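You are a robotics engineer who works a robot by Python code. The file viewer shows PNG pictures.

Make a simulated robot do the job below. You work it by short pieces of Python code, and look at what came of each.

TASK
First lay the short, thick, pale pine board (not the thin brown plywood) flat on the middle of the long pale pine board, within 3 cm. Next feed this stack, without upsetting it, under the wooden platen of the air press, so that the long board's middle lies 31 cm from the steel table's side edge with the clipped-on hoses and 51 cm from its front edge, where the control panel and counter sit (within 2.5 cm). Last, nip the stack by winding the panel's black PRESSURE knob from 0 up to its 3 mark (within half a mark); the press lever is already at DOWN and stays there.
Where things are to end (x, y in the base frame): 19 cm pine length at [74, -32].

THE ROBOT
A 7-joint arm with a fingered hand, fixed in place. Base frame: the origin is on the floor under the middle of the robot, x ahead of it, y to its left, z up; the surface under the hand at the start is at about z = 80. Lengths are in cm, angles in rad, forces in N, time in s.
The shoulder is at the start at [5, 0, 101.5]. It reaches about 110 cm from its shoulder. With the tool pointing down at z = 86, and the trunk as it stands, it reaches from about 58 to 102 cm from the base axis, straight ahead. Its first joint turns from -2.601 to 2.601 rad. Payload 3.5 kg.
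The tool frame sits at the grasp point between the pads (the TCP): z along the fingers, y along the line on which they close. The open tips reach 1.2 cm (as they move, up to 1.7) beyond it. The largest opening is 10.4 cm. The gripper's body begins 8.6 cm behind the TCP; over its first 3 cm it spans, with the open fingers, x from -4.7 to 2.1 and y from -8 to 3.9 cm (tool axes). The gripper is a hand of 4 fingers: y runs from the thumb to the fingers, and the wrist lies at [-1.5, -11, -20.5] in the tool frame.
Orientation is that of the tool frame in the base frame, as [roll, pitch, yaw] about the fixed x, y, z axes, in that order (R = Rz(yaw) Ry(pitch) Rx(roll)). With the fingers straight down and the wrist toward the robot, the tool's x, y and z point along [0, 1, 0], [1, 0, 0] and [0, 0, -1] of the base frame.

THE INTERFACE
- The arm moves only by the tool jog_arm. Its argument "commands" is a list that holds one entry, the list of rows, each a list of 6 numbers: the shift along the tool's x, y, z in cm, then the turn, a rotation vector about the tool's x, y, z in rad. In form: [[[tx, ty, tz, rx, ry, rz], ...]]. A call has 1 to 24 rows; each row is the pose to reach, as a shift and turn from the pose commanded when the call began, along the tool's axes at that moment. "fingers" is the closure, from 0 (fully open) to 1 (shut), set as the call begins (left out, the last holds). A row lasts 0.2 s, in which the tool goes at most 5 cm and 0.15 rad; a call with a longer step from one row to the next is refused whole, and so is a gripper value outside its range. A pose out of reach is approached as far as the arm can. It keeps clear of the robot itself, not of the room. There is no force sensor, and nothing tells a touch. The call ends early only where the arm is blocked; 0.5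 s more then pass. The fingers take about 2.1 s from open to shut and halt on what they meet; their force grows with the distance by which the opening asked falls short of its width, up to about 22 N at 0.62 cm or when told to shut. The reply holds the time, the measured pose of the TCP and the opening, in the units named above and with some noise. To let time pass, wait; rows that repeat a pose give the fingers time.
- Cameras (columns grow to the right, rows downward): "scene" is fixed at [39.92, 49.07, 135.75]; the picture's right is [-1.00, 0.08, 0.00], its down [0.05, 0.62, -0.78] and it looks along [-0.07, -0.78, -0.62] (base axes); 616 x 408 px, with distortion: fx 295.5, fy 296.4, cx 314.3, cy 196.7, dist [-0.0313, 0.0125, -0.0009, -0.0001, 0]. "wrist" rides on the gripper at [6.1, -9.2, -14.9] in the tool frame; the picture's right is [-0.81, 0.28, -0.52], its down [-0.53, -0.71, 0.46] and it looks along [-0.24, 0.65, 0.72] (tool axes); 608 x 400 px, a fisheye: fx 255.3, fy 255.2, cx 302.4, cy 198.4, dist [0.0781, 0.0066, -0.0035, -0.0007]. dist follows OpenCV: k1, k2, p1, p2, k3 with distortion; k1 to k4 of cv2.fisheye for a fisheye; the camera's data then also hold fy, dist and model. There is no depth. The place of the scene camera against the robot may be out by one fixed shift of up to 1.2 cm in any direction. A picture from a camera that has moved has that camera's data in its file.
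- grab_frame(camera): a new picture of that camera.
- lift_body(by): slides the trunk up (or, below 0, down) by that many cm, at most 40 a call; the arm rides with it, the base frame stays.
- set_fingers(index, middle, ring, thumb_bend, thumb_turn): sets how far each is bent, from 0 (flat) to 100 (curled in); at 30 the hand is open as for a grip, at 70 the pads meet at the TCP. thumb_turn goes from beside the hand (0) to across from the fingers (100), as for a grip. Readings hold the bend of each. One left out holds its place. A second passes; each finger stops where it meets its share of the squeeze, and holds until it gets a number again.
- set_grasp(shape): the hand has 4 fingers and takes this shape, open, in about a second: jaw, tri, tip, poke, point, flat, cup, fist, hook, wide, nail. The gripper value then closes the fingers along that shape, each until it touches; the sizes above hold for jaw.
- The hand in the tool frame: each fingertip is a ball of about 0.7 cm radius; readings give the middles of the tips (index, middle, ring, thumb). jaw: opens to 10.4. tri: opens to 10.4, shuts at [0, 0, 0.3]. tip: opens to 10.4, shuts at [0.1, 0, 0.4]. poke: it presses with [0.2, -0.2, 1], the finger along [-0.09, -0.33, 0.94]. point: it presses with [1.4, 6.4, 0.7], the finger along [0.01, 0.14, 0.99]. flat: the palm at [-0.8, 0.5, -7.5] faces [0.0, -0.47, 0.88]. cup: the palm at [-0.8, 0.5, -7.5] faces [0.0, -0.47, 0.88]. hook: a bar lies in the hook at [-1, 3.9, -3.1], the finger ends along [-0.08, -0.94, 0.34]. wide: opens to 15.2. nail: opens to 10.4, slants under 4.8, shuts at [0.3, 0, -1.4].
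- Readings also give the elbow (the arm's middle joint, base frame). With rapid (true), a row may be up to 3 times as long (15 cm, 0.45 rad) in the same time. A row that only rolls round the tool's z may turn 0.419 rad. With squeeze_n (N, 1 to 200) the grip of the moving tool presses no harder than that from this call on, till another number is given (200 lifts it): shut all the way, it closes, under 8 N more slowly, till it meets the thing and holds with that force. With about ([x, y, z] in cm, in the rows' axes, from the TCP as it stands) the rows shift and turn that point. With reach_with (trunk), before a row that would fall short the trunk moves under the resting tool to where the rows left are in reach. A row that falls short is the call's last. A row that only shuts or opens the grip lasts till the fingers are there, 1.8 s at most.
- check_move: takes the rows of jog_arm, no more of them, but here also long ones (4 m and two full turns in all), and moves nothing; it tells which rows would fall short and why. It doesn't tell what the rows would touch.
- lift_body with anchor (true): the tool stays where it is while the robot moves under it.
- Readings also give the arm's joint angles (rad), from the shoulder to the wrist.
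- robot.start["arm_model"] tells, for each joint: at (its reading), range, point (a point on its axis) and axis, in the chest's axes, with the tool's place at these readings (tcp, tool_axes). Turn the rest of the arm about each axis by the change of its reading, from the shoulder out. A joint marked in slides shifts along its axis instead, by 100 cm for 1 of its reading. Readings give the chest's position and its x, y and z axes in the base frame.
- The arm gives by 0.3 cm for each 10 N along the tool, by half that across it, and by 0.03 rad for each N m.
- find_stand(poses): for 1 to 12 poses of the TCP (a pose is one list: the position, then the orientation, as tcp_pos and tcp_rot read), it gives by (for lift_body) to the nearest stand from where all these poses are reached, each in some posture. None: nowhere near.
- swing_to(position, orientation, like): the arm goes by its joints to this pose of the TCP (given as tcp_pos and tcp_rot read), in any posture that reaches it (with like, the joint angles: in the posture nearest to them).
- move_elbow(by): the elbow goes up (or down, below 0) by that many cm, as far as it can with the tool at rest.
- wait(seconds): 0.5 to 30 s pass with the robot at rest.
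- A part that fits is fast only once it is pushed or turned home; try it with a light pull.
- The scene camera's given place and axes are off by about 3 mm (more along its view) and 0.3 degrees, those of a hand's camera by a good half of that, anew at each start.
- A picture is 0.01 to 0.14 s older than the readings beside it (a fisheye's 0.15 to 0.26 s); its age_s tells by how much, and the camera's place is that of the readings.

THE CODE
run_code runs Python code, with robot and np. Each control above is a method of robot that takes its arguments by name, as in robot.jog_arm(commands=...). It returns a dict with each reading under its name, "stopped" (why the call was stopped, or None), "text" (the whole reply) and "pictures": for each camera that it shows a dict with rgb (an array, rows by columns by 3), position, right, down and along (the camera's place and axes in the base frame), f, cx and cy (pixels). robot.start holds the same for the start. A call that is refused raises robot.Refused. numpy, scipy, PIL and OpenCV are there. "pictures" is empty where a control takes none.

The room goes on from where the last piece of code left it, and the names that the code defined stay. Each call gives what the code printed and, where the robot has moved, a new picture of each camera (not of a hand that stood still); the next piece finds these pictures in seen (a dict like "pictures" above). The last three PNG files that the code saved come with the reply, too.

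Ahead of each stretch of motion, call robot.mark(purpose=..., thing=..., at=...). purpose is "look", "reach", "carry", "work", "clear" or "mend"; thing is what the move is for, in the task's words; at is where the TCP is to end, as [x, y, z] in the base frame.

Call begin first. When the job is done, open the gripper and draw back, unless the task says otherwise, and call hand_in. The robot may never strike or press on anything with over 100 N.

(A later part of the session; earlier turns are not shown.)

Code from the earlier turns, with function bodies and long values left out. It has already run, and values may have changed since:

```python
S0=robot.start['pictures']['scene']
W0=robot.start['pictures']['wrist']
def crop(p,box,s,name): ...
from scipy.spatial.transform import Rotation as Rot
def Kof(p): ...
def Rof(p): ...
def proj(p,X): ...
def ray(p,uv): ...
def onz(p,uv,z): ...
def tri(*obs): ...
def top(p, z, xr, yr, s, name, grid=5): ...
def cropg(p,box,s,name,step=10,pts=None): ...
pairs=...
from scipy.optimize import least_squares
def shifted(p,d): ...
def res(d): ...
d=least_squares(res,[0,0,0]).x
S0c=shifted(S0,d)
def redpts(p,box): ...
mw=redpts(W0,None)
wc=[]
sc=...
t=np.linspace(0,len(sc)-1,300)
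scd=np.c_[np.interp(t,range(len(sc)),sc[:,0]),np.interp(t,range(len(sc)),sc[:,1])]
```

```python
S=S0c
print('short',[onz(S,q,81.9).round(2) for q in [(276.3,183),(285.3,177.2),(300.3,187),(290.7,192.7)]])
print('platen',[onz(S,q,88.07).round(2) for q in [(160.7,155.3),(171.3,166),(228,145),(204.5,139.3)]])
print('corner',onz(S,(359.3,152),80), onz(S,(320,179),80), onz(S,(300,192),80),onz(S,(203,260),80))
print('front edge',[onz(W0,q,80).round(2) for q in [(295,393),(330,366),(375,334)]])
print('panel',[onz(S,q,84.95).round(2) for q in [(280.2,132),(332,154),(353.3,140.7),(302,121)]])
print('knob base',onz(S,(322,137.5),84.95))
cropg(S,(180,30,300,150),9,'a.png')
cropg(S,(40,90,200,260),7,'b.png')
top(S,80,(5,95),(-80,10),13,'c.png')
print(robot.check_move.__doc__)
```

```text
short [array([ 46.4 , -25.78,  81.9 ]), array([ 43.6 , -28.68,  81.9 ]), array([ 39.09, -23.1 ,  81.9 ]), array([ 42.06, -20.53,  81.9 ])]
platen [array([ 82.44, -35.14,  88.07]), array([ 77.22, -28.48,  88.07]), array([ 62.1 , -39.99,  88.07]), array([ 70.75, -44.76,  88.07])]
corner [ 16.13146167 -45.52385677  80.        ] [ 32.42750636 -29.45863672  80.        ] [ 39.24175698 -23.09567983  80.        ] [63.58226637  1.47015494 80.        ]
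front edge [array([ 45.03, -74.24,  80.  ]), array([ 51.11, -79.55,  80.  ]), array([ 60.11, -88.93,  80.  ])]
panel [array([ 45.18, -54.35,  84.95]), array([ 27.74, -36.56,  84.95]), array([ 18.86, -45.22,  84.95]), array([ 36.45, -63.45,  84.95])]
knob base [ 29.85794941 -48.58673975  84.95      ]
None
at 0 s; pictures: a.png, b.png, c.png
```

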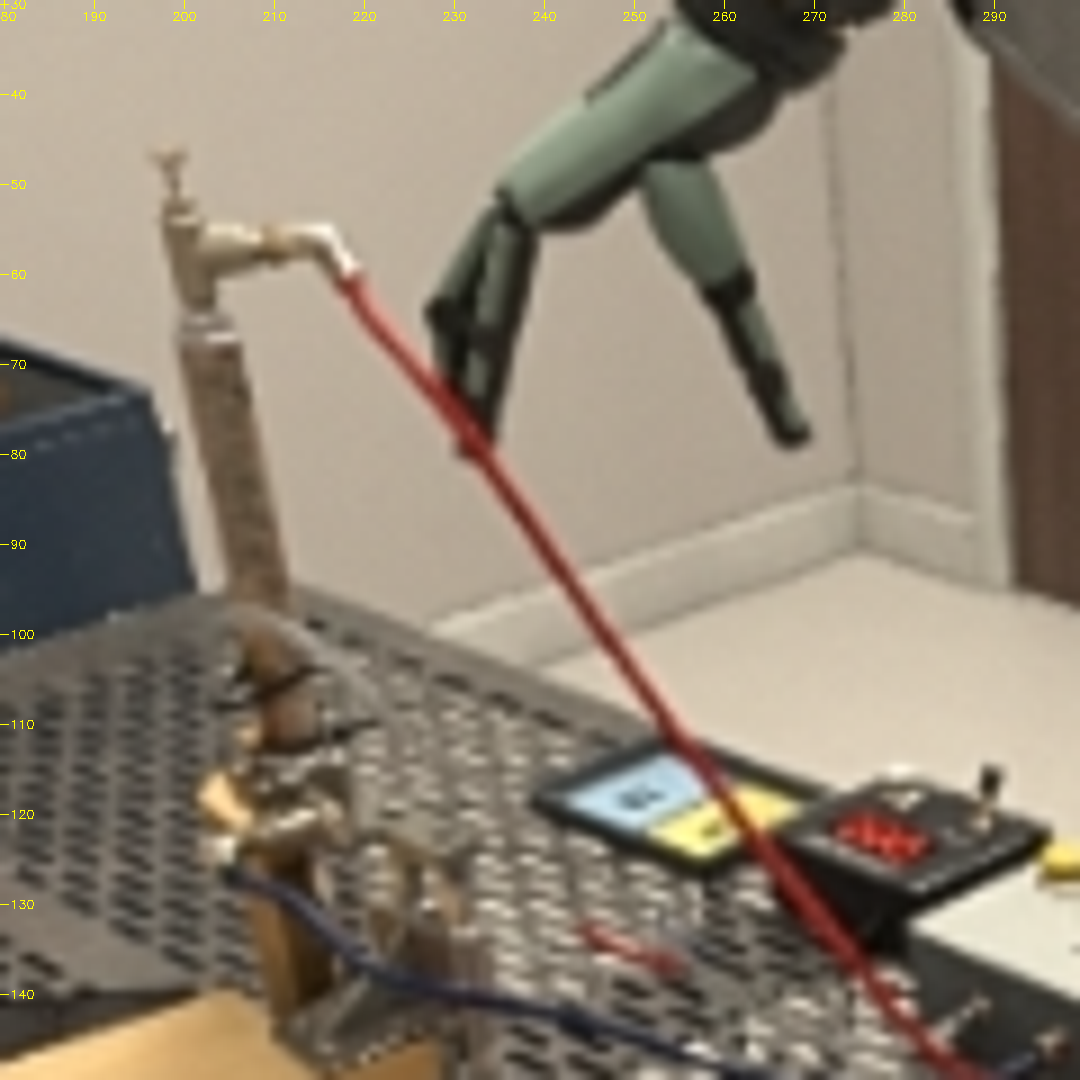

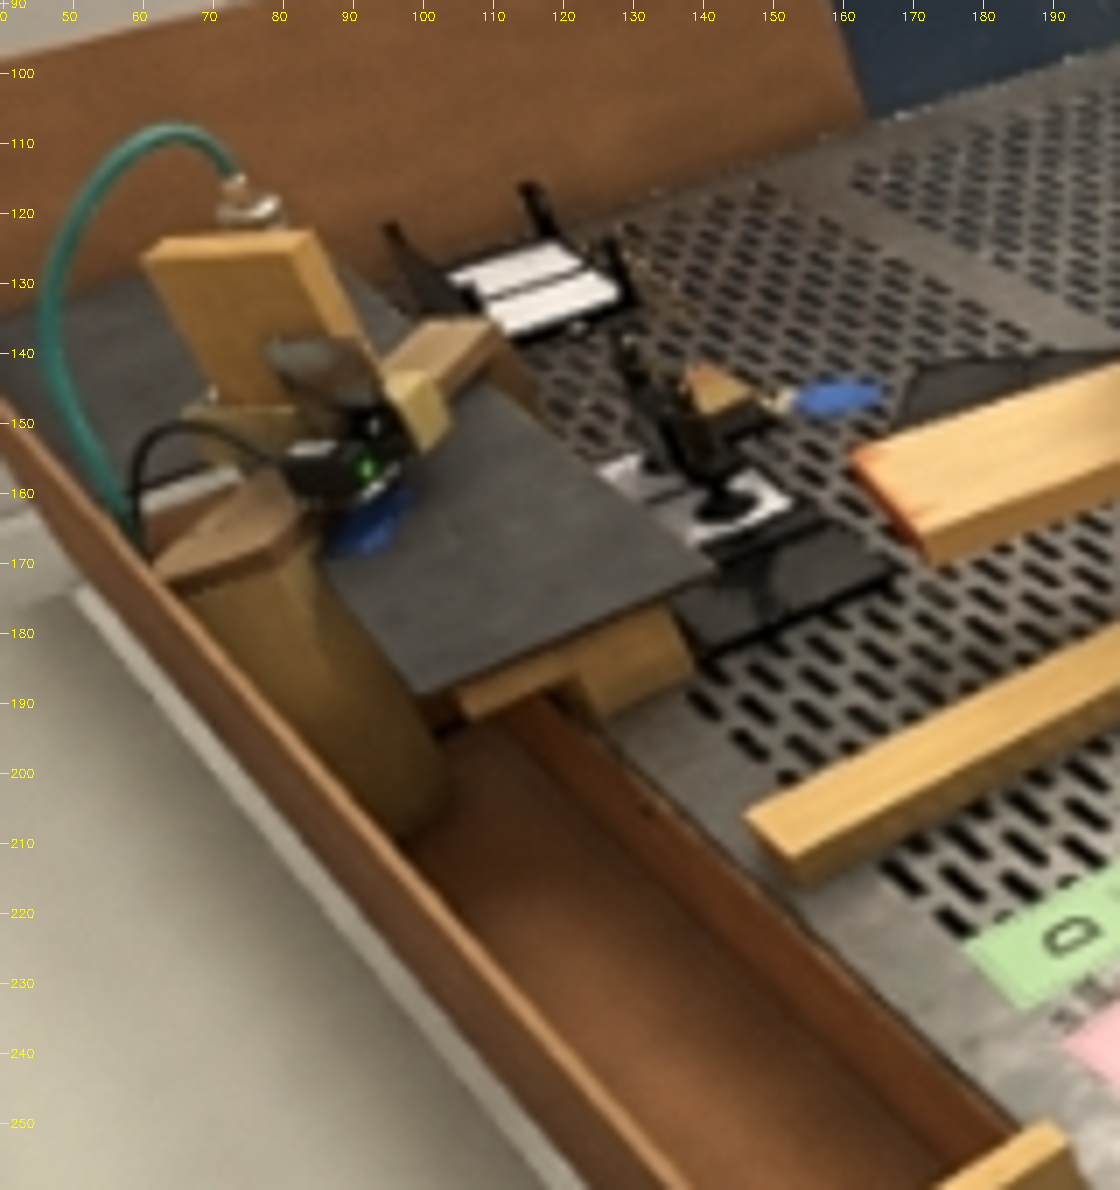

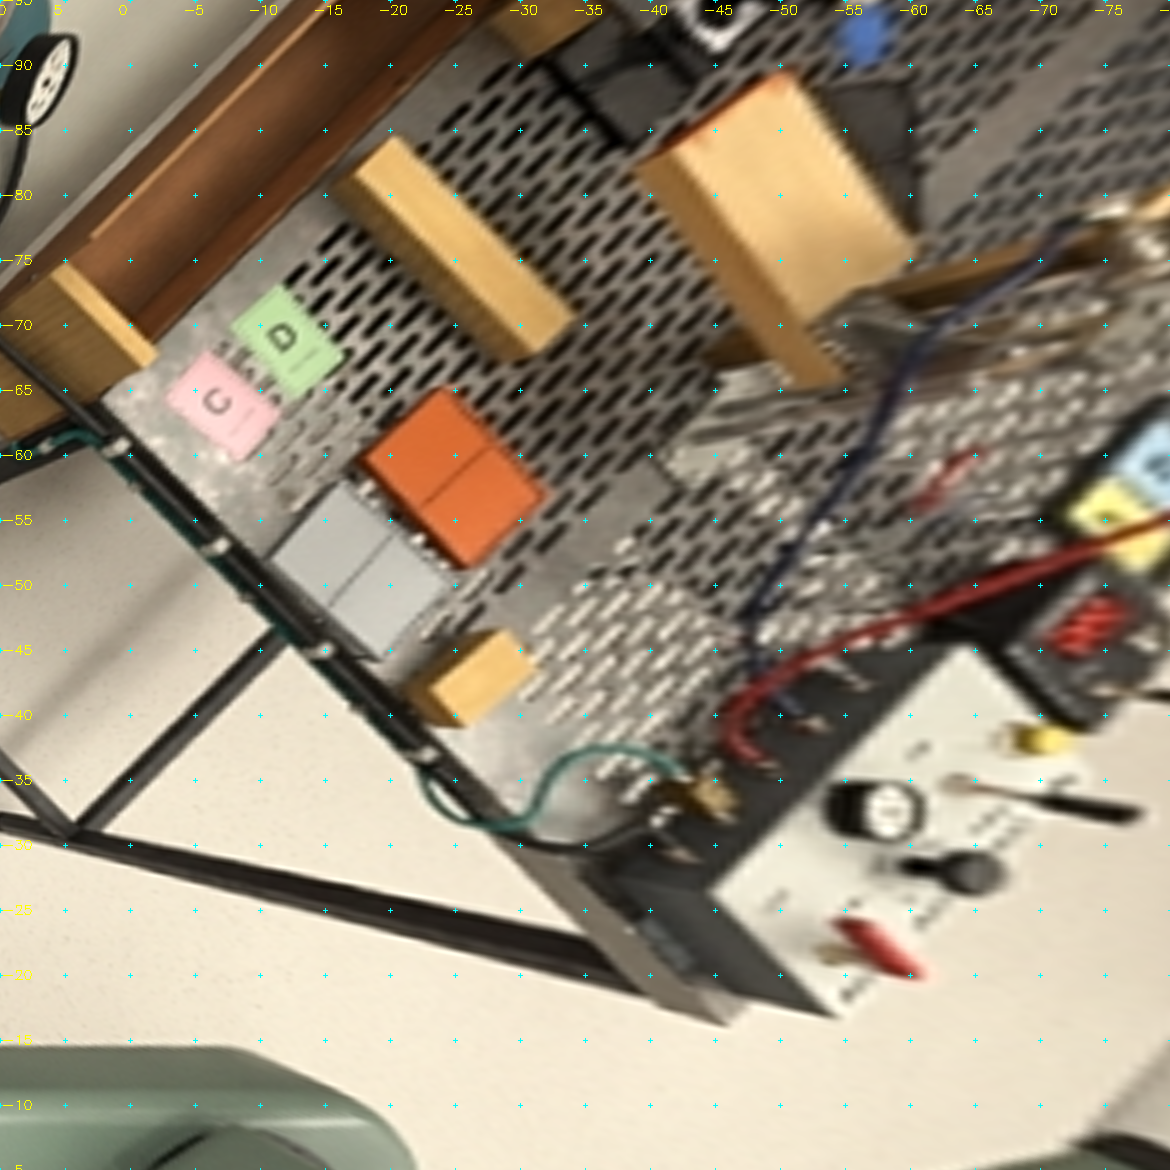

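```python
AM=robot.start['arm_model']
def fk(q,chest=np.array([-0.01,-0.14,101.54])):
    T=np.eye(4);pts=[]
    for i in range(7):
        a=np.array(AM['axis'][i],float);a/=np.linalg.norm(a);p=np.array(AM['point'][i]);dq=q[i]-AM['at'][i]
        pts.append(T[:3,:3]@p+T[:3,3]+chest)
        M=np.eye(4)
        if AM['slides'][i]: M[:3,3]=a*100*dq
        else:
            R=Rot.from_rotvec(a*dq).as_matrix();M[:3,:3]=R;M[:3,3]=p-R@p
        T=T@M
    return T[:3,:3]@np.array(AM['tcp'])+T[:3,3]+chest, T[:3,:3]@np.array(AM['tool_axes']).T, np.array(pts)
def ik(P,R,q0,chest=np.array([-0.01,-0.14,101.54])):
    def r(q):
        p,Rr,_=fk(q,chest);return np.r_[p-P,30*Rot.from_matrix(Rr@R.T).as_rotvec(),(q[2]-q[3])*0.1]
    s=least_squares(r,q0);return s.x,np.abs(s.fun[:6]).max()
def Rt(yaw_deg,lean_deg=0,tilt_deg=0):
    # tool down, tool y at heading yaw; lean: wrist leans toward tool +x; tilt: wrist leans toward tool -y
    a=np.radians(yaw_deg);y=np.array([np.cos(a),np.sin(a),0]);z=np.array([0,0,-1.]);x=np.cross(y,z)
    R=np.c_[x,y,z]
    return R@Rot.from_rotvec([0,-np.radians(lean_deg),0]).as_matrix()@Rot.from_rotvec([-np.radians(tilt_deg),0,0]).as_matrix()
print(Rt(0).round(2)); print((Rt(0,20)@[0,0,-10]).round(1),(Rt(0,0,20)@[0,0,-10]).round(1))
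def onplane(p,uv,n,c):
    r=ray(p,uv);o=np.array(p['position']);n=np.array(n,float);return o+r*(c-n@o)/(n@r)
P0=np.array(robot.start['tcp_pos']);R0=Rot.from_euler('xyz',robot.start['tcp_rot']).as_matrix()
for nm,uv in dict(tip=(231.3,79),dip_out=(227,64),pip_out=(235,50.5),pip_in=(240,55),mcp_out=(254,31),thumbtip=(267.3,77.5),th_ip=(263,61),th_mcp=(258,48)).items():
    print(nm,(R0.T@(onplane(S,uv,[0,1,0],-56.2)-P0)).round(1))
# back wall top edge
sw=np.array([(10,105),(62,168),(135,258),(152,282)],float)
t=np.linspace(0,3,300);swd=np.c_[np.interp(t,range(4),sw[:,0]),np.interp(t,range(4),sw[:,1])]
for w in [(60,13.5),(120,16),(190,25),(250,38)]:
    print(min((tri((S,s),(W0,w)) for s in swd),key=lambda a:a[1][0]))
print('cyl',tri((S,(203,67)),(W0,(244.5,4))), 'valve',tri((S,(204.5,124)),(W0,(174,93))))
q=np.array(AM['at'])
for P,R in [((41,-46,104),Rt(15)),((41,-33,100),Rt(32)),((42.8,-24.5,90),Rt(39)),((42.8,-24.5,81),Rt(39)),((58,-21,90),Rt(0)),((75,-23,83),Rt(-45)),((80.8,-17.3,81),Rt(-45,20)),((80.4,-26.6,81),Rt(-45,20))]:
    q,e=ik(np.array(P),R,q);print(P,q.round(2),round(e,3),fk(q)[2][5].round(1))
```

```text
[[ 0.  1.  0.]
 [ 1.  0.  0.]
 [ 0.  0. -1.]]
[0.  3.4 9.4] [-3.4  0.   9.4]
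tip [0.4 6.1 0.3]
dip_out [ 0.4  6.7 -4.5]
pip_out [ 0.4  3.4 -8.6]
pip_in [ 0.4  2.  -7.2]
mcp_out [  0.4  -3.3 -14.1]
thumbtip [ 0.4 -6.1  0.2]
th_ip [ 0.4 -5.2 -5.2]
th_mcp [ 0.4 -4.  -9.2]
(array([79.11,  1.87, 87.6 ]), [0.02, 0.02])
(array([88.12, -7.54, 87.95]), [0.06, 0.06])
(array([ 99.3 , -19.17,  88.11]), [0.06, 0.06])
(array([110.56, -30.93,  87.99]), [0.01, 0.01])
cyl (array([ 65.41, -42.74, 111.96]), [0.03, 0.03]) valve (array([ 67.52, -37.66,  97.  ]), [0.28, 0.28])
(41, -46, 104) [ 1.1   1.96  0.1   0.1   0.64 -1.76 -1.17] 0.0 [ 30.7 -50.3 124.5]
(41, -33, 100) [ 0.97  1.94  0.06  0.06  0.67 -1.84 -1.31] 0.0 [ 32.4 -40.1 120.5]
(42.8, -24.5, 90) [ 0.82  1.77  0.03  0.03  0.65 -1.69 -1.4 ] 0.0 [ 35.2 -32.6 110.5]
(42.8, -24.5, 81) [ 0.82  1.57  0.02  0.02  0.65 -1.53 -1.52] 0.0 [ 35.2 -32.6 101.5]
(58, -21, 90) [ 0.49  1.76  0.04  0.04  0.31 -1.19 -0.52] 0.0 [ 47.  -22.5 110.5]
(75, -23, 83) [ 0.26  1.6   0.12  0.12 -0.36 -1.05  0.62] 0.0 [ 66.1 -16.2 103.5]
(80.8, -17.3, 81) [ 0.08  1.56  0.16  0.16 -0.68 -1.28  0.7 ] 0.0 [ 77.   -5.5 100.8]
(80.4, -26.6, 81) [ 0.2   1.56  0.17  0.17 -0.64 -1.2   0.59] 0.0 [ 76.6 -14.8 100.8]
at 0 s; pictures: none, as the robot has not moved
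```

```python
from scipy.interpolate import PchipInterpolator, CubicSpline
from scipy.spatial.transform import Slerp
Pc=P0.copy();Rc=R0.copy()
def plan(wps,vmax=4.0,wmax=0.13,ease_in=2,ease_out=3,n=None):
    Ps=[Pc]+[np.array(w[0],float) for w in wps];Rs=[Rc]+[w[1] for w in wps]
    rv=[np.zeros(3)]+[Rot.from_matrix(R@Rc.T).as_rotvec() for R in Rs[1:]]
    d=[max(np.linalg.norm(Ps[i+1]-Ps[i])/vmax,Rot.from_matrix(Rs[i+1]@Rs[i].T).magnitude()/wmax,1e-3) for i in range(len(wps))]
    t=np.r_[0,np.cumsum(d)]
    f=PchipInterpolator(t,np.c_[np.array(Ps),np.array(rv)])
    tt=np.linspace(0,t[-1],600);Q=f(tt)
    ds=np.maximum(np.linalg.norm(np.diff(Q[:,:3],axis=0),axis=1)/vmax,np.linalg.norm(np.diff(Q[:,3:],axis=0),axis=1)/wmax);s=np.r_[0,np.cumsum(ds)]
    N=1
    while True:
        k=np.arange(N);v=np.minimum(1,np.minimum((k+1)/(ease_in+1),(N-k)/(ease_out+1)))
        if v.sum()>=s[-1]: break
        N+=1
    ss=np.cumsum(v)/v.sum()*s[-1];Q=f(np.interp(ss,s,tt))
    return [(q[:3],Rot.from_rotvec(q[3:]).as_matrix()@Rc) for q in Q]
def rows_of(poses): return [[float(a) for a in np.r_[Rc.T@(P-Pc),Rot.from_matrix(Rc.T@R).as_rotvec()]] for P,R in poses]
def show(r):
    print({k:r[k] for k in ('stopped','time','tcp_pos','tcp_rot','finger_gap','bend','fingertips','joint angles','chest position') if k in r})
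def run(poses,**kw):
    global Pc,Rc,last
    assert len(poses)<=24,len(poses)
    r=robot.jog_arm(commands=[rows_of(poses)],**kw);last=r
    Pc,Rc=np.array(poses[-1][0]),poses[-1][1]
    show(r);Rm=Rot.from_euler('xyz',r['tcp_rot']).as_matrix()
    print('err',(np.array(r['tcp_pos'])-Pc).round(2),Rot.from_matrix(Rm@Rc.T).as_rotvec().round(3));return r
def chk(poses):
    r=robot.check_move(commands=[rows_of(poses)]);print(r['text'])
ps=plan([((44,-52.5,104.3),Rt(9)),((39,-45,103),Rt(18))],ease_in=2,ease_out=1)
print(len(ps));chk(ps)
robot.mark(purpose='reach',thing='short pine board',at=[42.8,-24.5,81.0])
r=run(ps)
W1=robot.grab_frame(camera='wrist')['pictures']['wrist']
print({k:v for k,v in W1.items() if k!='rgb'})
kp=proj(W1,[[29.9,-48.6,87]])[0];print(kp)
u,v=int(kp[0]),int(kp[1])
cropg(W1,(max(u-90,0),min(v-70,270),max(u-90,0)+180,min(v-70,270)+130),7,'a.png')
```

```text
7
would fall short: row 5, 6, 7 (row 5: the arm would meet the robot's body; short by 3.2 cm and 0.052 rad; the last pose is in reach with the trunk moved by 15.0 cm; with reach_with the robot looks for a place from which the rows are in reach)
fingertips at the last pose, as now bent (base frame): [[44.3, -42.6, 102.6], [44.9, -44.2, 102.5], [45.4, -45.8, 102.9], [33.3, -46.8, 102.7]]
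{'stopped': None, 'time': 2.2, 'tcp_pos': [43.32, -52.31, 104.21], 'tcp_rot': [-3.14, 0.001, 1.735], 'finger_gap': 10.37, 'bend': [30.0, 30.0, 30.0, 30.0, 97.0], 'fingertips': [[0.64, 5.81, 0.33], [-1.11, 5.92, 0.39], [-2.82, 5.95, 0.07], [0.06, -5.95, 0.28]], 'joint angles': [1.107, 1.93, 0.15, 0.113, 0.614, -1.686, -1.121], 'chest position': [-0.03, -0.13, 101.54]}
err [ 4.32 -7.31  1.21] [-0.001  0.001 -0.15 ]
{'position': array([ 33.35, -47.81, 119.1 ]), 'right': array([ 0.4045, -0.7547,  0.5164]), 'down': array([-0.6181, -0.6418, -0.4539]), 'along': array([ 0.6741, -0.1357, -0.7261]), 'f': 255.3, 'cx': 302.4, 'cy': 198.4, 'fy': 255.2, 'dist': array([ 0.0781,  0.0066, -0.0035, -0.0007]), 'model': 'fisheye', 'age_s': 0.212}
[137.26051591 361.89684782]
at 2 s; pictures: scene, wrist, a.png
```

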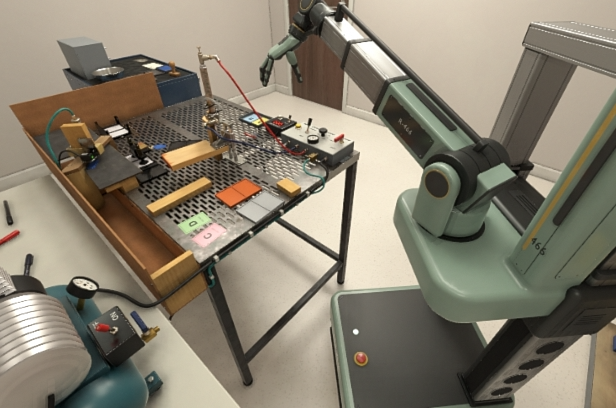

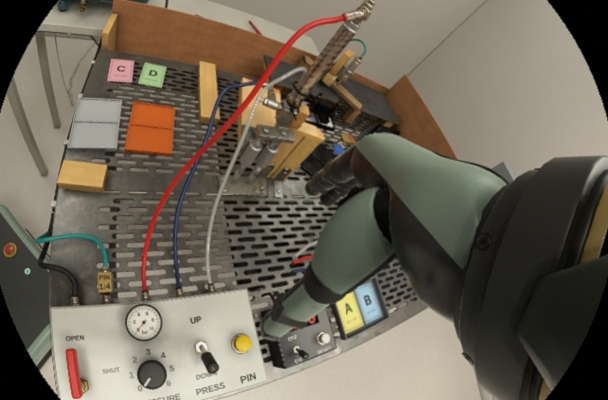

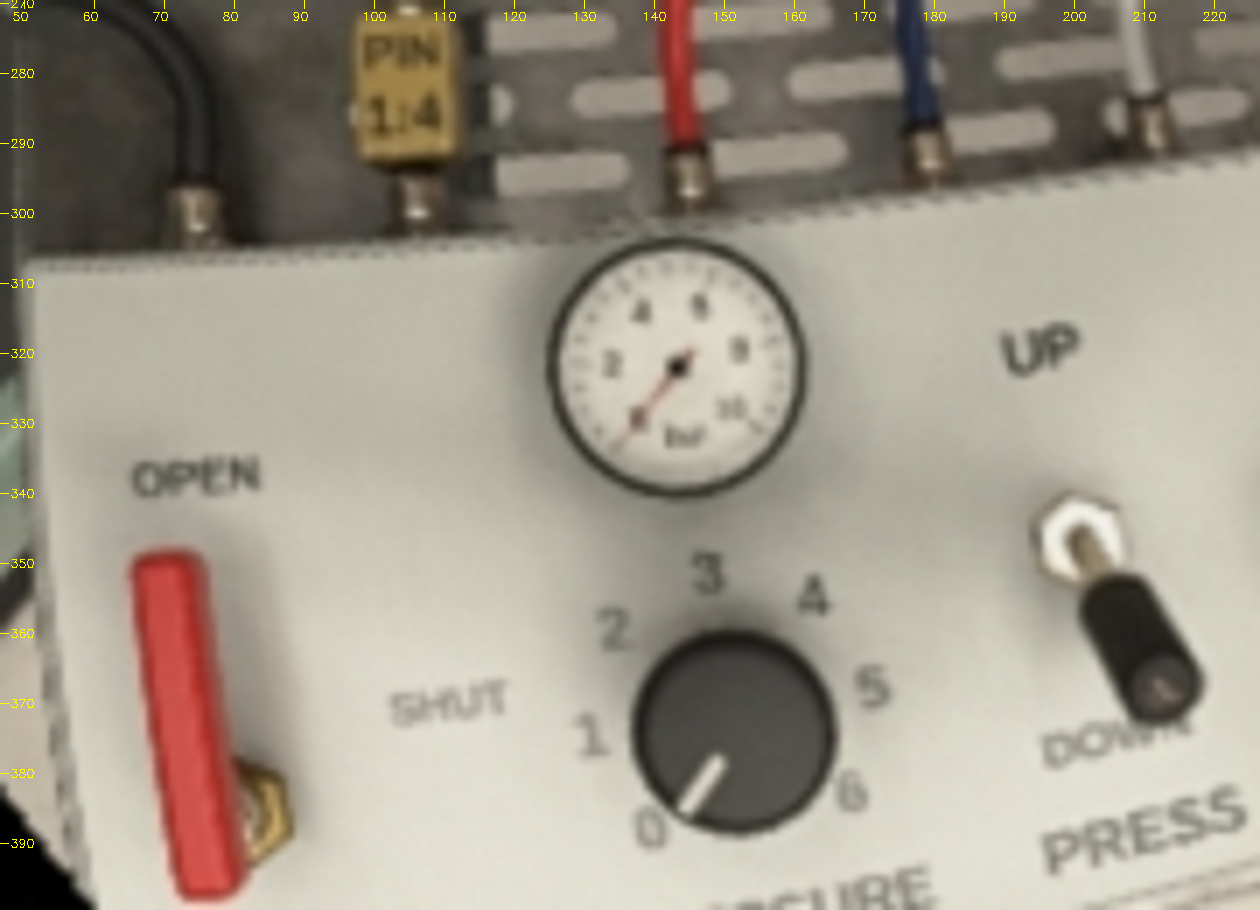

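```python
print(last['text'])
def sync():
    global Pc,Rc
    Pc=np.array(last['tcp_pos'],float);Rc=Rot.from_euler('xyz',last['tcp_rot']).as_matrix()
sync()
print('knob top',tri((S,(322.5,129.3)),(W1,(151.5,375))))
print('lever top',tri((S,(309.8,118.3)),(W1,(212.5,368.5))),'lever base',tri((S,(306.5,131.5)),(W1,(200.5,346.5))))
print('gauge',tri((S,(312.6,137.2)),(W1,(143.3,322))))
print('valve',tri((S,(334.5,139.5)),(W1,(70.5,350.5))),tri((S,(342.5,134.5)),(W1,(76.5,396))))
print('panel corner',tri((S,(332,154)),(W1,(50.5,307))))
cropg(W1,(45,140,125,205),14,'a.png')
top(W1,84.95,(15,50),(-68,-33),30,'b.png')
def pose6(P,R): return [float(a) for a in np.r_[P,Rot.from_matrix(R).as_euler('xyz')]]
L={'via':((39,-45,103),Rt(18)),'via2':((41,-33,98),Rt(32)),'pre':((42.8,-24.5,90),Rt(39)),'pick':((42.8,-24.5,81),Rt(39)),'mid':((58,-21,90),Rt(0)),'place':((75,-23,83),Rt(-45)),'lg':((80.8,-17.3,81),Rt(-45,20)),'lt':((80.4,-26.6,81),Rt(-45,20))}
for k,(P,R) in L.items(): print(k,robot.find_stand(poses=[pose6(P,R)])['text'])
print(robot.find_stand(poses=[pose6(P,R) for P,R in L.values()])['text'])
```

```text
time: 2.2
tcp_pos: [43.32, -52.31, 104.21]
tcp_rot: [-3.14, 0.001, 1.735]
finger_gap: 10.37
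shape: jaw
bend: [30.0, 30.0, 30.0, 30.0, 97.0]
fingertips: [[0.64, 5.81, 0.33], [-1.11, 5.92, 0.39], [-2.82, 5.95, 0.07], [0.06, -5.95, 0.28]]
joint angles: [1.107, 1.93, 0.15, 0.113, 0.614, -1.686, -1.121]
elbow: [28.52, -47.02, 121.34]
out of reach, approached as far as the arm can: row 5 (row 5: the arm would meet the robot's body; short by 3.2 cm and 0.052 rad)
joints allow a turn about the tool's z of: [2.793, 0.0]
trunk travel left (down, up): [-50.0, 21.0]
chest position: [-0.03, -0.13, 101.54]
chest axes: [[1.0, 0.0, 0.0007], [0.0, 1.0, 0.0004], [-0.0007, -0.0004, 1.0]]
knob top (array([ 29.58, -50.61,  87.21]), [0.08, 0.08])
lever top (array([ 33.87, -55.22,  89.62]), [0.04, 0.04]) lever base (array([ 35.34, -53.64,  85.1 ]), [0.11, 0.11])
gauge (array([ 33.62, -46.5 ,  86.3 ]), [0.14, 0.14])
valve (array([ 26.28, -42.42,  87.18]), [0.11, 0.11]) (array([ 22.98, -45.68,  87.29]), [0.12, 0.12])
panel corner (array([ 27.77, -37.06,  84.64]), [0.11, 0.11])
via by: 20.0
via2 by: 20.0
pre by: 10.0
pick by: 0.0
mid by: 0.0
place by: 0.0
lg by: 0.0
lt by: 0.0
by: 20.0
at 2 s; pictures: scene, wrist, a.png, b.png
```

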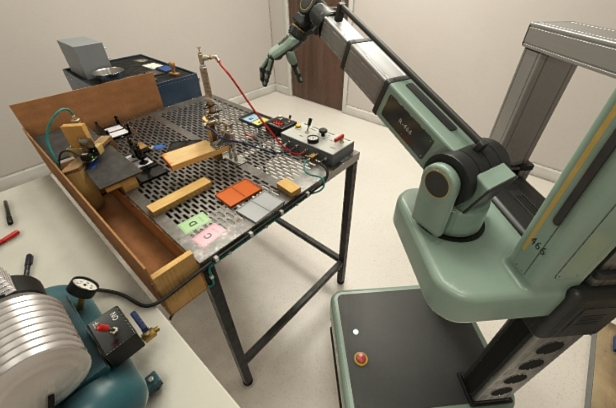

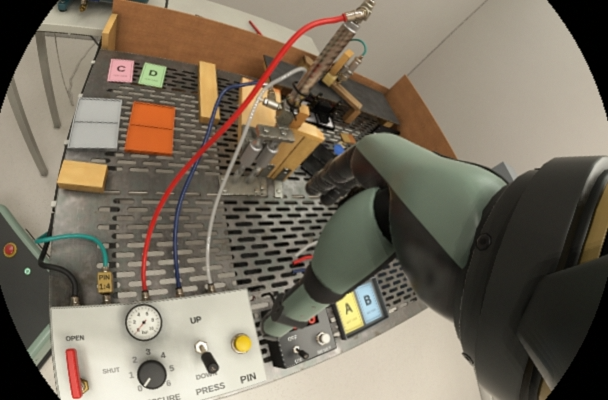

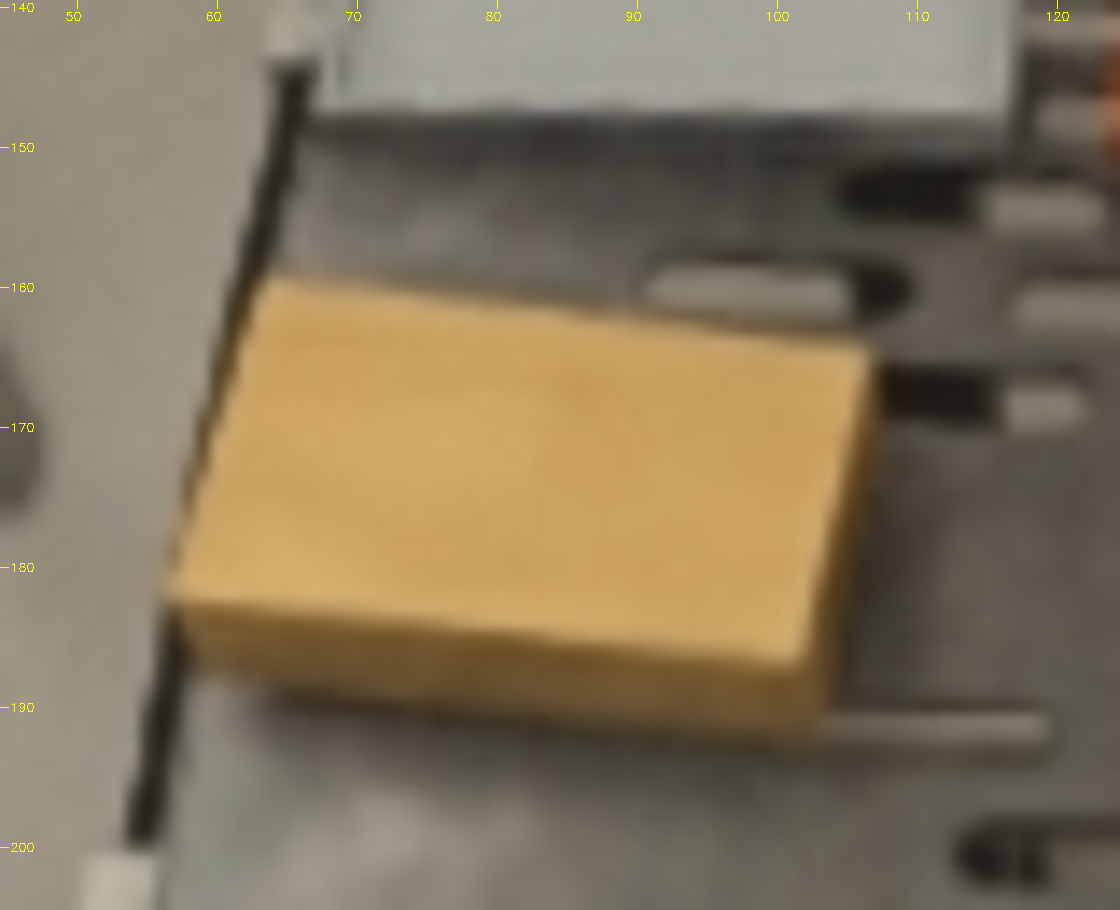

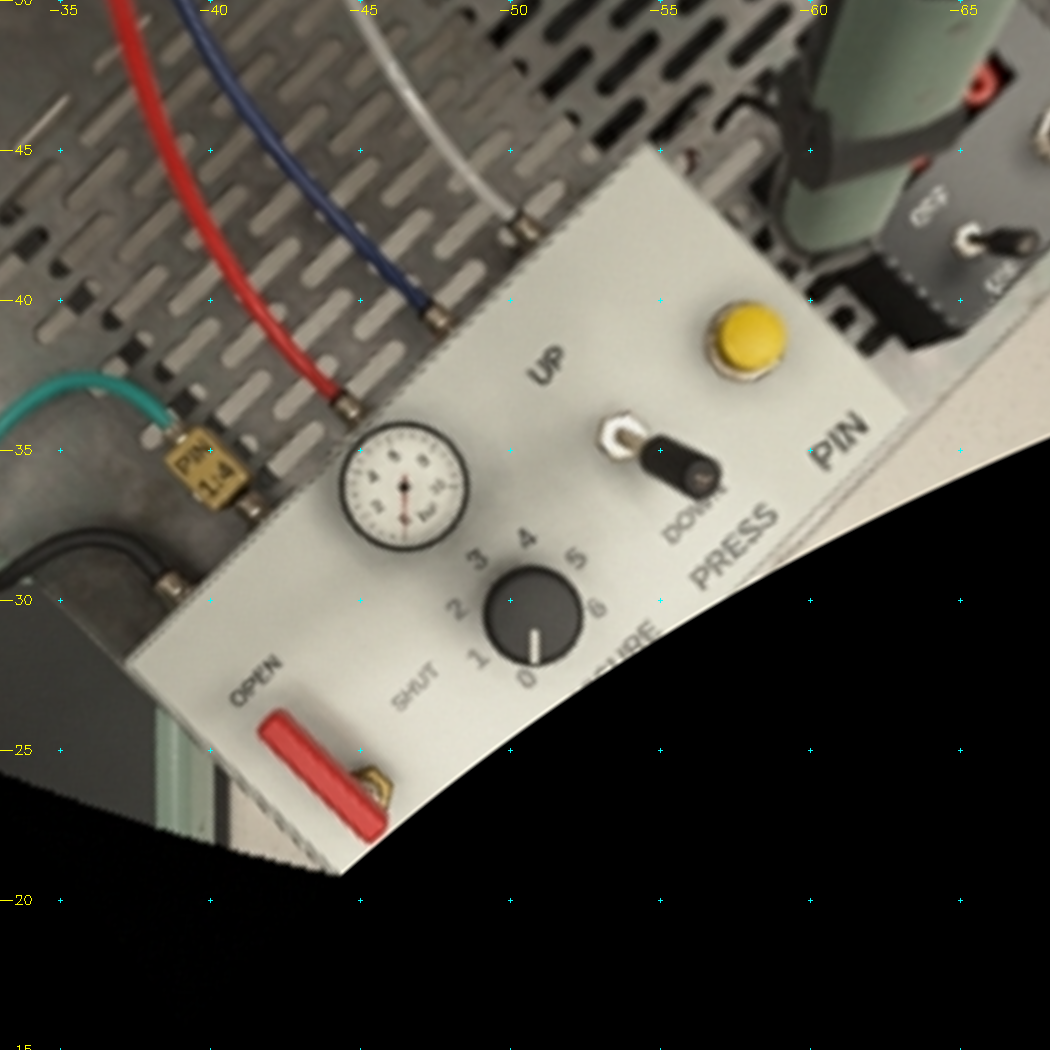

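```python
sc_=[(290.7,192.7),(276.3,183),(285.3,177.2),(300.3,187)];wc_=[(63.7,159.3),(106.7,164),(101.7,186.7),(56.3,182)]
for a,b in zip(sc_,wc_): print(tri((S,a),(W1,b)), onz(W1,b,81.85).round(2))
C=np.array([onz(W1,b,81.85) for b in wc_]);print(C.mean(0)); ax=(C[1]-C[0]+C[2]-C[3])/2;ay=(C[0]-C[3]+C[1]-C[2])/2
print(np.linalg.norm(ax),np.degrees(np.arctan2(ax[1],ax[0])),np.linalg.norm(ay),np.degrees(np.arctan2(ay[1],ay[0])))
top(W1,81.9,(35,90),(-45,-5),20,'a.png')
top(S,81.9,(35,90),(-45,-5),20,'b.png')
for y0 in (40,20,0,-20,-45,-70,-95,-115,-135):
    P=np.array([29.6,-50.6,87]);q,e=ik(P,Rt(y0),np.array([1.1,1.4,.1,.1,.6,-1.4,-1.1]),chest=np.array([0,-.14,121.5]))
    print(y0,robot.find_stand(poses=[pose6(P,Rt(y0)),pose6(P+[0,0,8],Rt(y0))])['text'],q.round(2),round(e,2))
```

```text
(array([ 42.2 , -20.83,  81.7 ]), [0.14, 0.14]) [ 42.31 -20.93  81.85]
(array([ 46.62, -26.11,  81.74]), [0.21, 0.21]) [ 46.8  -26.17  81.85]
(array([ 43.65, -28.77,  81.85]), [0.05, 0.05]) [ 43.71 -28.77  81.85]
(array([ 39.16, -23.36,  81.72]), [0.07, 0.07]) [ 39.21 -23.45  81.85]
[ 43.00743823 -24.82915565  81.85      ]
6.928918656397567 -49.58113538514115 4.019308503040476 39.57592032997704
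40 by: 10.0 [ 1.29  1.34  0.11  0.11  0.58 -1.63 -2.04] 0.0
20 by: 10.0 [ 1.31  1.33  0.1   0.1   0.65 -1.43 -1.79] 0.0
0 by: 0.0 [ 1.32  1.31  0.08  0.08  0.67 -1.22 -1.53] 0.0
-20 by: 0.0 [ 1.29  1.3   0.06  0.06  0.63 -0.98 -1.22] 0.0
-45 by: 0.0 [ 1.23  1.28  0.04  0.04  0.4  -0.72 -0.67] 0.0
-70 by: 0.0 [ 1.13  1.27  0.04  0.04 -0.1  -0.63  0.16] 0.0
-95 by: 0.0 [ 1.02  1.28  0.04  0.04 -0.52 -0.8   0.91] 0.0
-115 by: 0.0 [ 0.96  1.29  0.05  0.05 -0.65 -1.03  1.32] 0.0
-135 by: 0.0 [ 0.93  1.31  0.07  0.07 -0.67 -1.28  1.62] 0.0
at 2 s; pictures: scene, wrist, a.png, b.png
```

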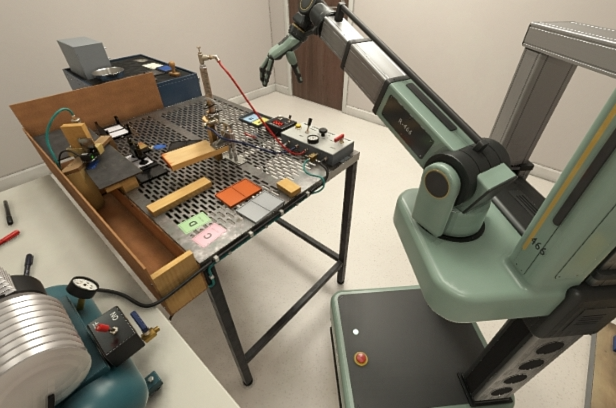

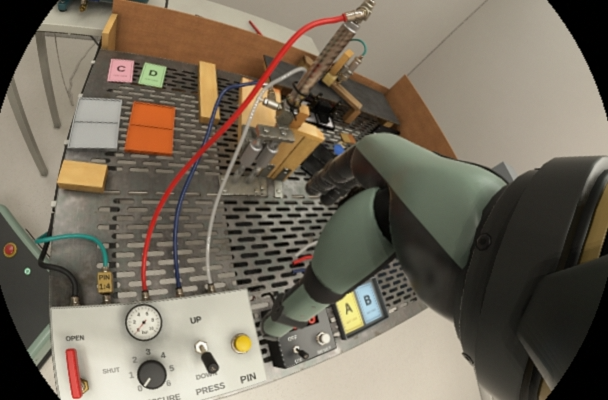

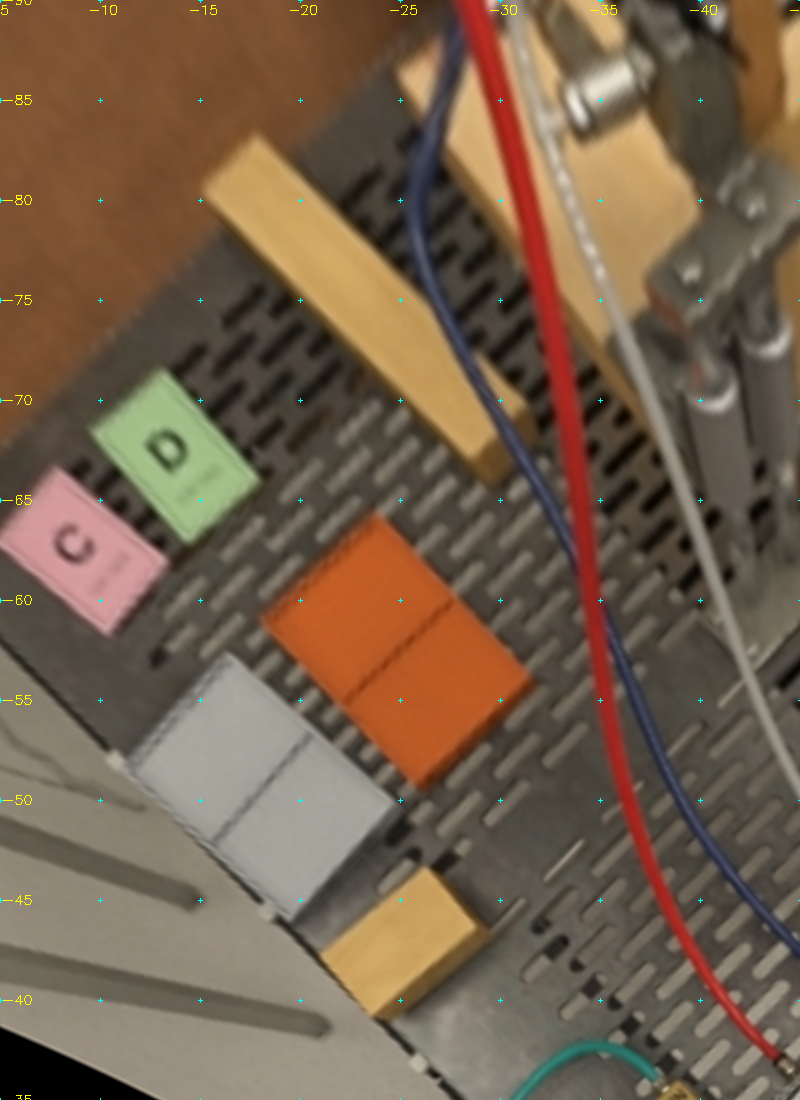

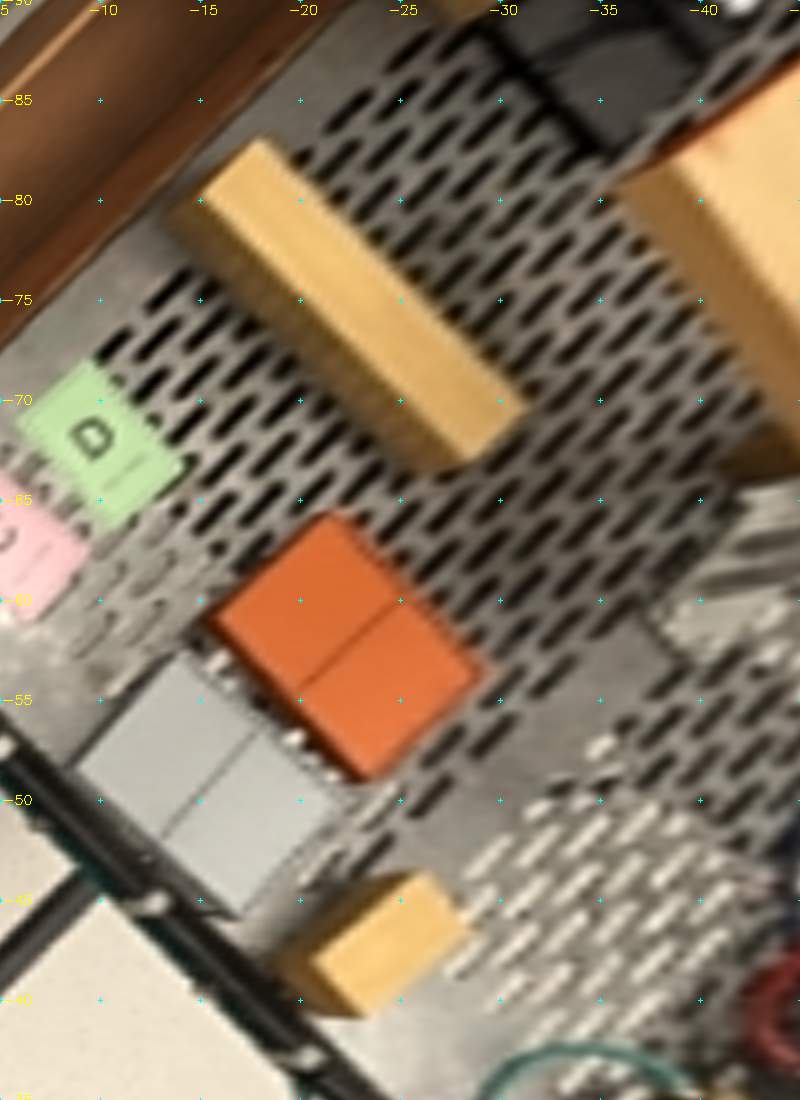

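```python
robot.mark(purpose='reach',thing='short pine board',at=[42.6,-24.4,82.0])
last=robot.lift_body(by=20,anchor=True);show(last)
last=robot.set_grasp(shape='tri');show(last)
sync()
SB=np.array([42.95,-24.8,82.0]);Rp=Rt(40)
Pp=SB+0.6*Rp[:,0]
ps=plan([((39.5,-45,102.5),Rt(18)),((40.5,-33,97),Rt(32)),(Pp+[0,0,6],Rp)],ease_in=2,ease_out=2)
print(len(ps));chk(ps)
```

```text
{'stopped': None, 'time': 5.8, 'tcp_pos': [43.37, -52.3, 104.09], 'tcp_rot': [-3.14, 0.001, 1.735], 'finger_gap': 10.37, 'bend': [30.0, 30.0, 30.0, 30.0, 97.0], 'fingertips': [[0.64, 5.81, 0.33], [-1.11, 5.92, 0.39], [-2.82, 5.95, 0.07], [0.06, -5.95, 0.28]], 'joint angles': [1.107, 1.625, 0.129, 0.093, 0.616, -1.436, -1.295], 'chest position': [-0.07, -0.08, 121.27]}
{'stopped': None, 'time': 6.8, 'tcp_pos': [43.37, -52.3, 104.14], 'tcp_rot': [-3.14, 0.001, 1.735], 'finger_gap': 10.22, 'bend': [31.0, 30.0, 93.0, 30.0, 97.0], 'fingertips': [[0.92, 5.83, 0.3], [-0.95, 5.9, 0.42], [-2.52, -0.6, -5.21], [0.0, -5.98, 0.28]], 'joint angles': [1.107, 1.627, 0.129, 0.093, 0.616, -1.436, -1.295], 'chest position': [-0.07, -0.08, 121.27]}
11
every row is in reach
fingertips at the last pose, as now bent (base frame): [[46.4, -19.8, 87.8], [47.7, -21.1, 87.7], [43.7, -26.6, 93.3], [38.0, -28.1, 87.9]]
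at 7 s; pictures: scene, wrist
```

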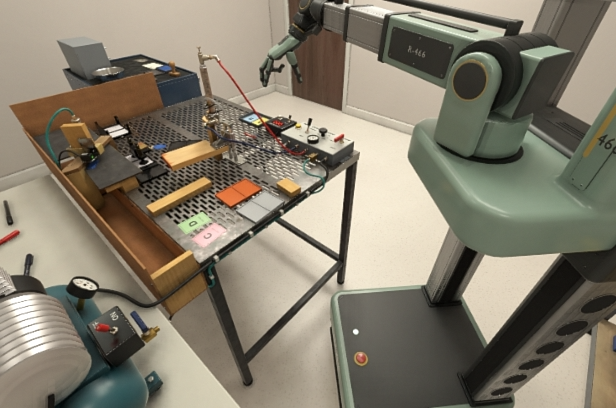

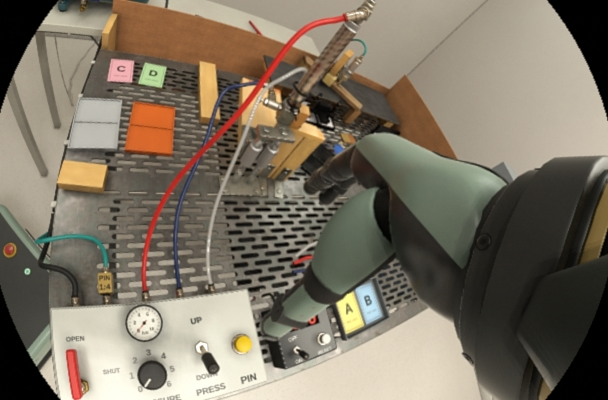

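```python
Pp=SB+0.3*Rp[:,0]
ps=plan([((39.5,-45,102.5),Rt(18)),((40.5,-33,97),Rt(32)),(Pp+[0,0,4.5],Rp)],ease_in=2,ease_out=2)
t=robot.check_move(commands=[rows_of(ps)])['text'];print(t)
assert t.startswith('every row')
r=run(ps,fingers=0.38)
W2=robot.grab_frame(camera='wrist')['pictures']['wrist'];S2=shifted(robot.grab_frame(camera='scene')['pictures']['scene'],d)
def tips(r): 
    R=Rot.from_euler('xyz',r['tcp_rot']).as_matrix();return np.array(r['tcp_pos'])+np.array(r['fingertips'])@R.T
print(tips(r).round(2))
cropg(W2,(150,100,400,350),4,'a.png',step=20,pts=np.r_[C,tips(r)])
cropg(S2,(240,90,360,210),9,'b.png',pts=np.r_[C,tips(r)])
```

```text
every row is in reach
fingertips at the last pose, as now bent (base frame): [[46.6, -20.1, 86.3], [47.9, -21.4, 86.2], [43.9, -26.8, 91.8], [38.2, -28.3, 86.4]]
{'stopped': None, 'time': 9.6, 'tcp_pos': [42.88, -24.26, 86.35], 'tcp_rot': [3.141, -0.002, 2.266], 'finger_gap': 6.4, 'bend': [45.0, 45.0, 95.0, 46.0, 99.0], 'fingertips': [[0.9, 3.92, 0.43], [-0.87, 3.84, 0.37], [-2.51, -0.7, -5.5], [-0.03, -3.98, 0.25]], 'joint angles': [0.819, 1.26, 0.051, 0.017, 0.677, -1.293, -1.719], 'chest position': [-0.07, -0.04, 121.27]}
err [ 0.12  0.31 -0.15] [ 0.002  0.001 -0.003]
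[[ 45.31 -21.06  85.92]
 [ 46.39 -22.47  85.98]
 [ 43.95 -26.65  91.84]
 [ 39.84 -26.83  86.1 ]]
at 10 s; pictures: scene, wrist, a.png, b.png
```

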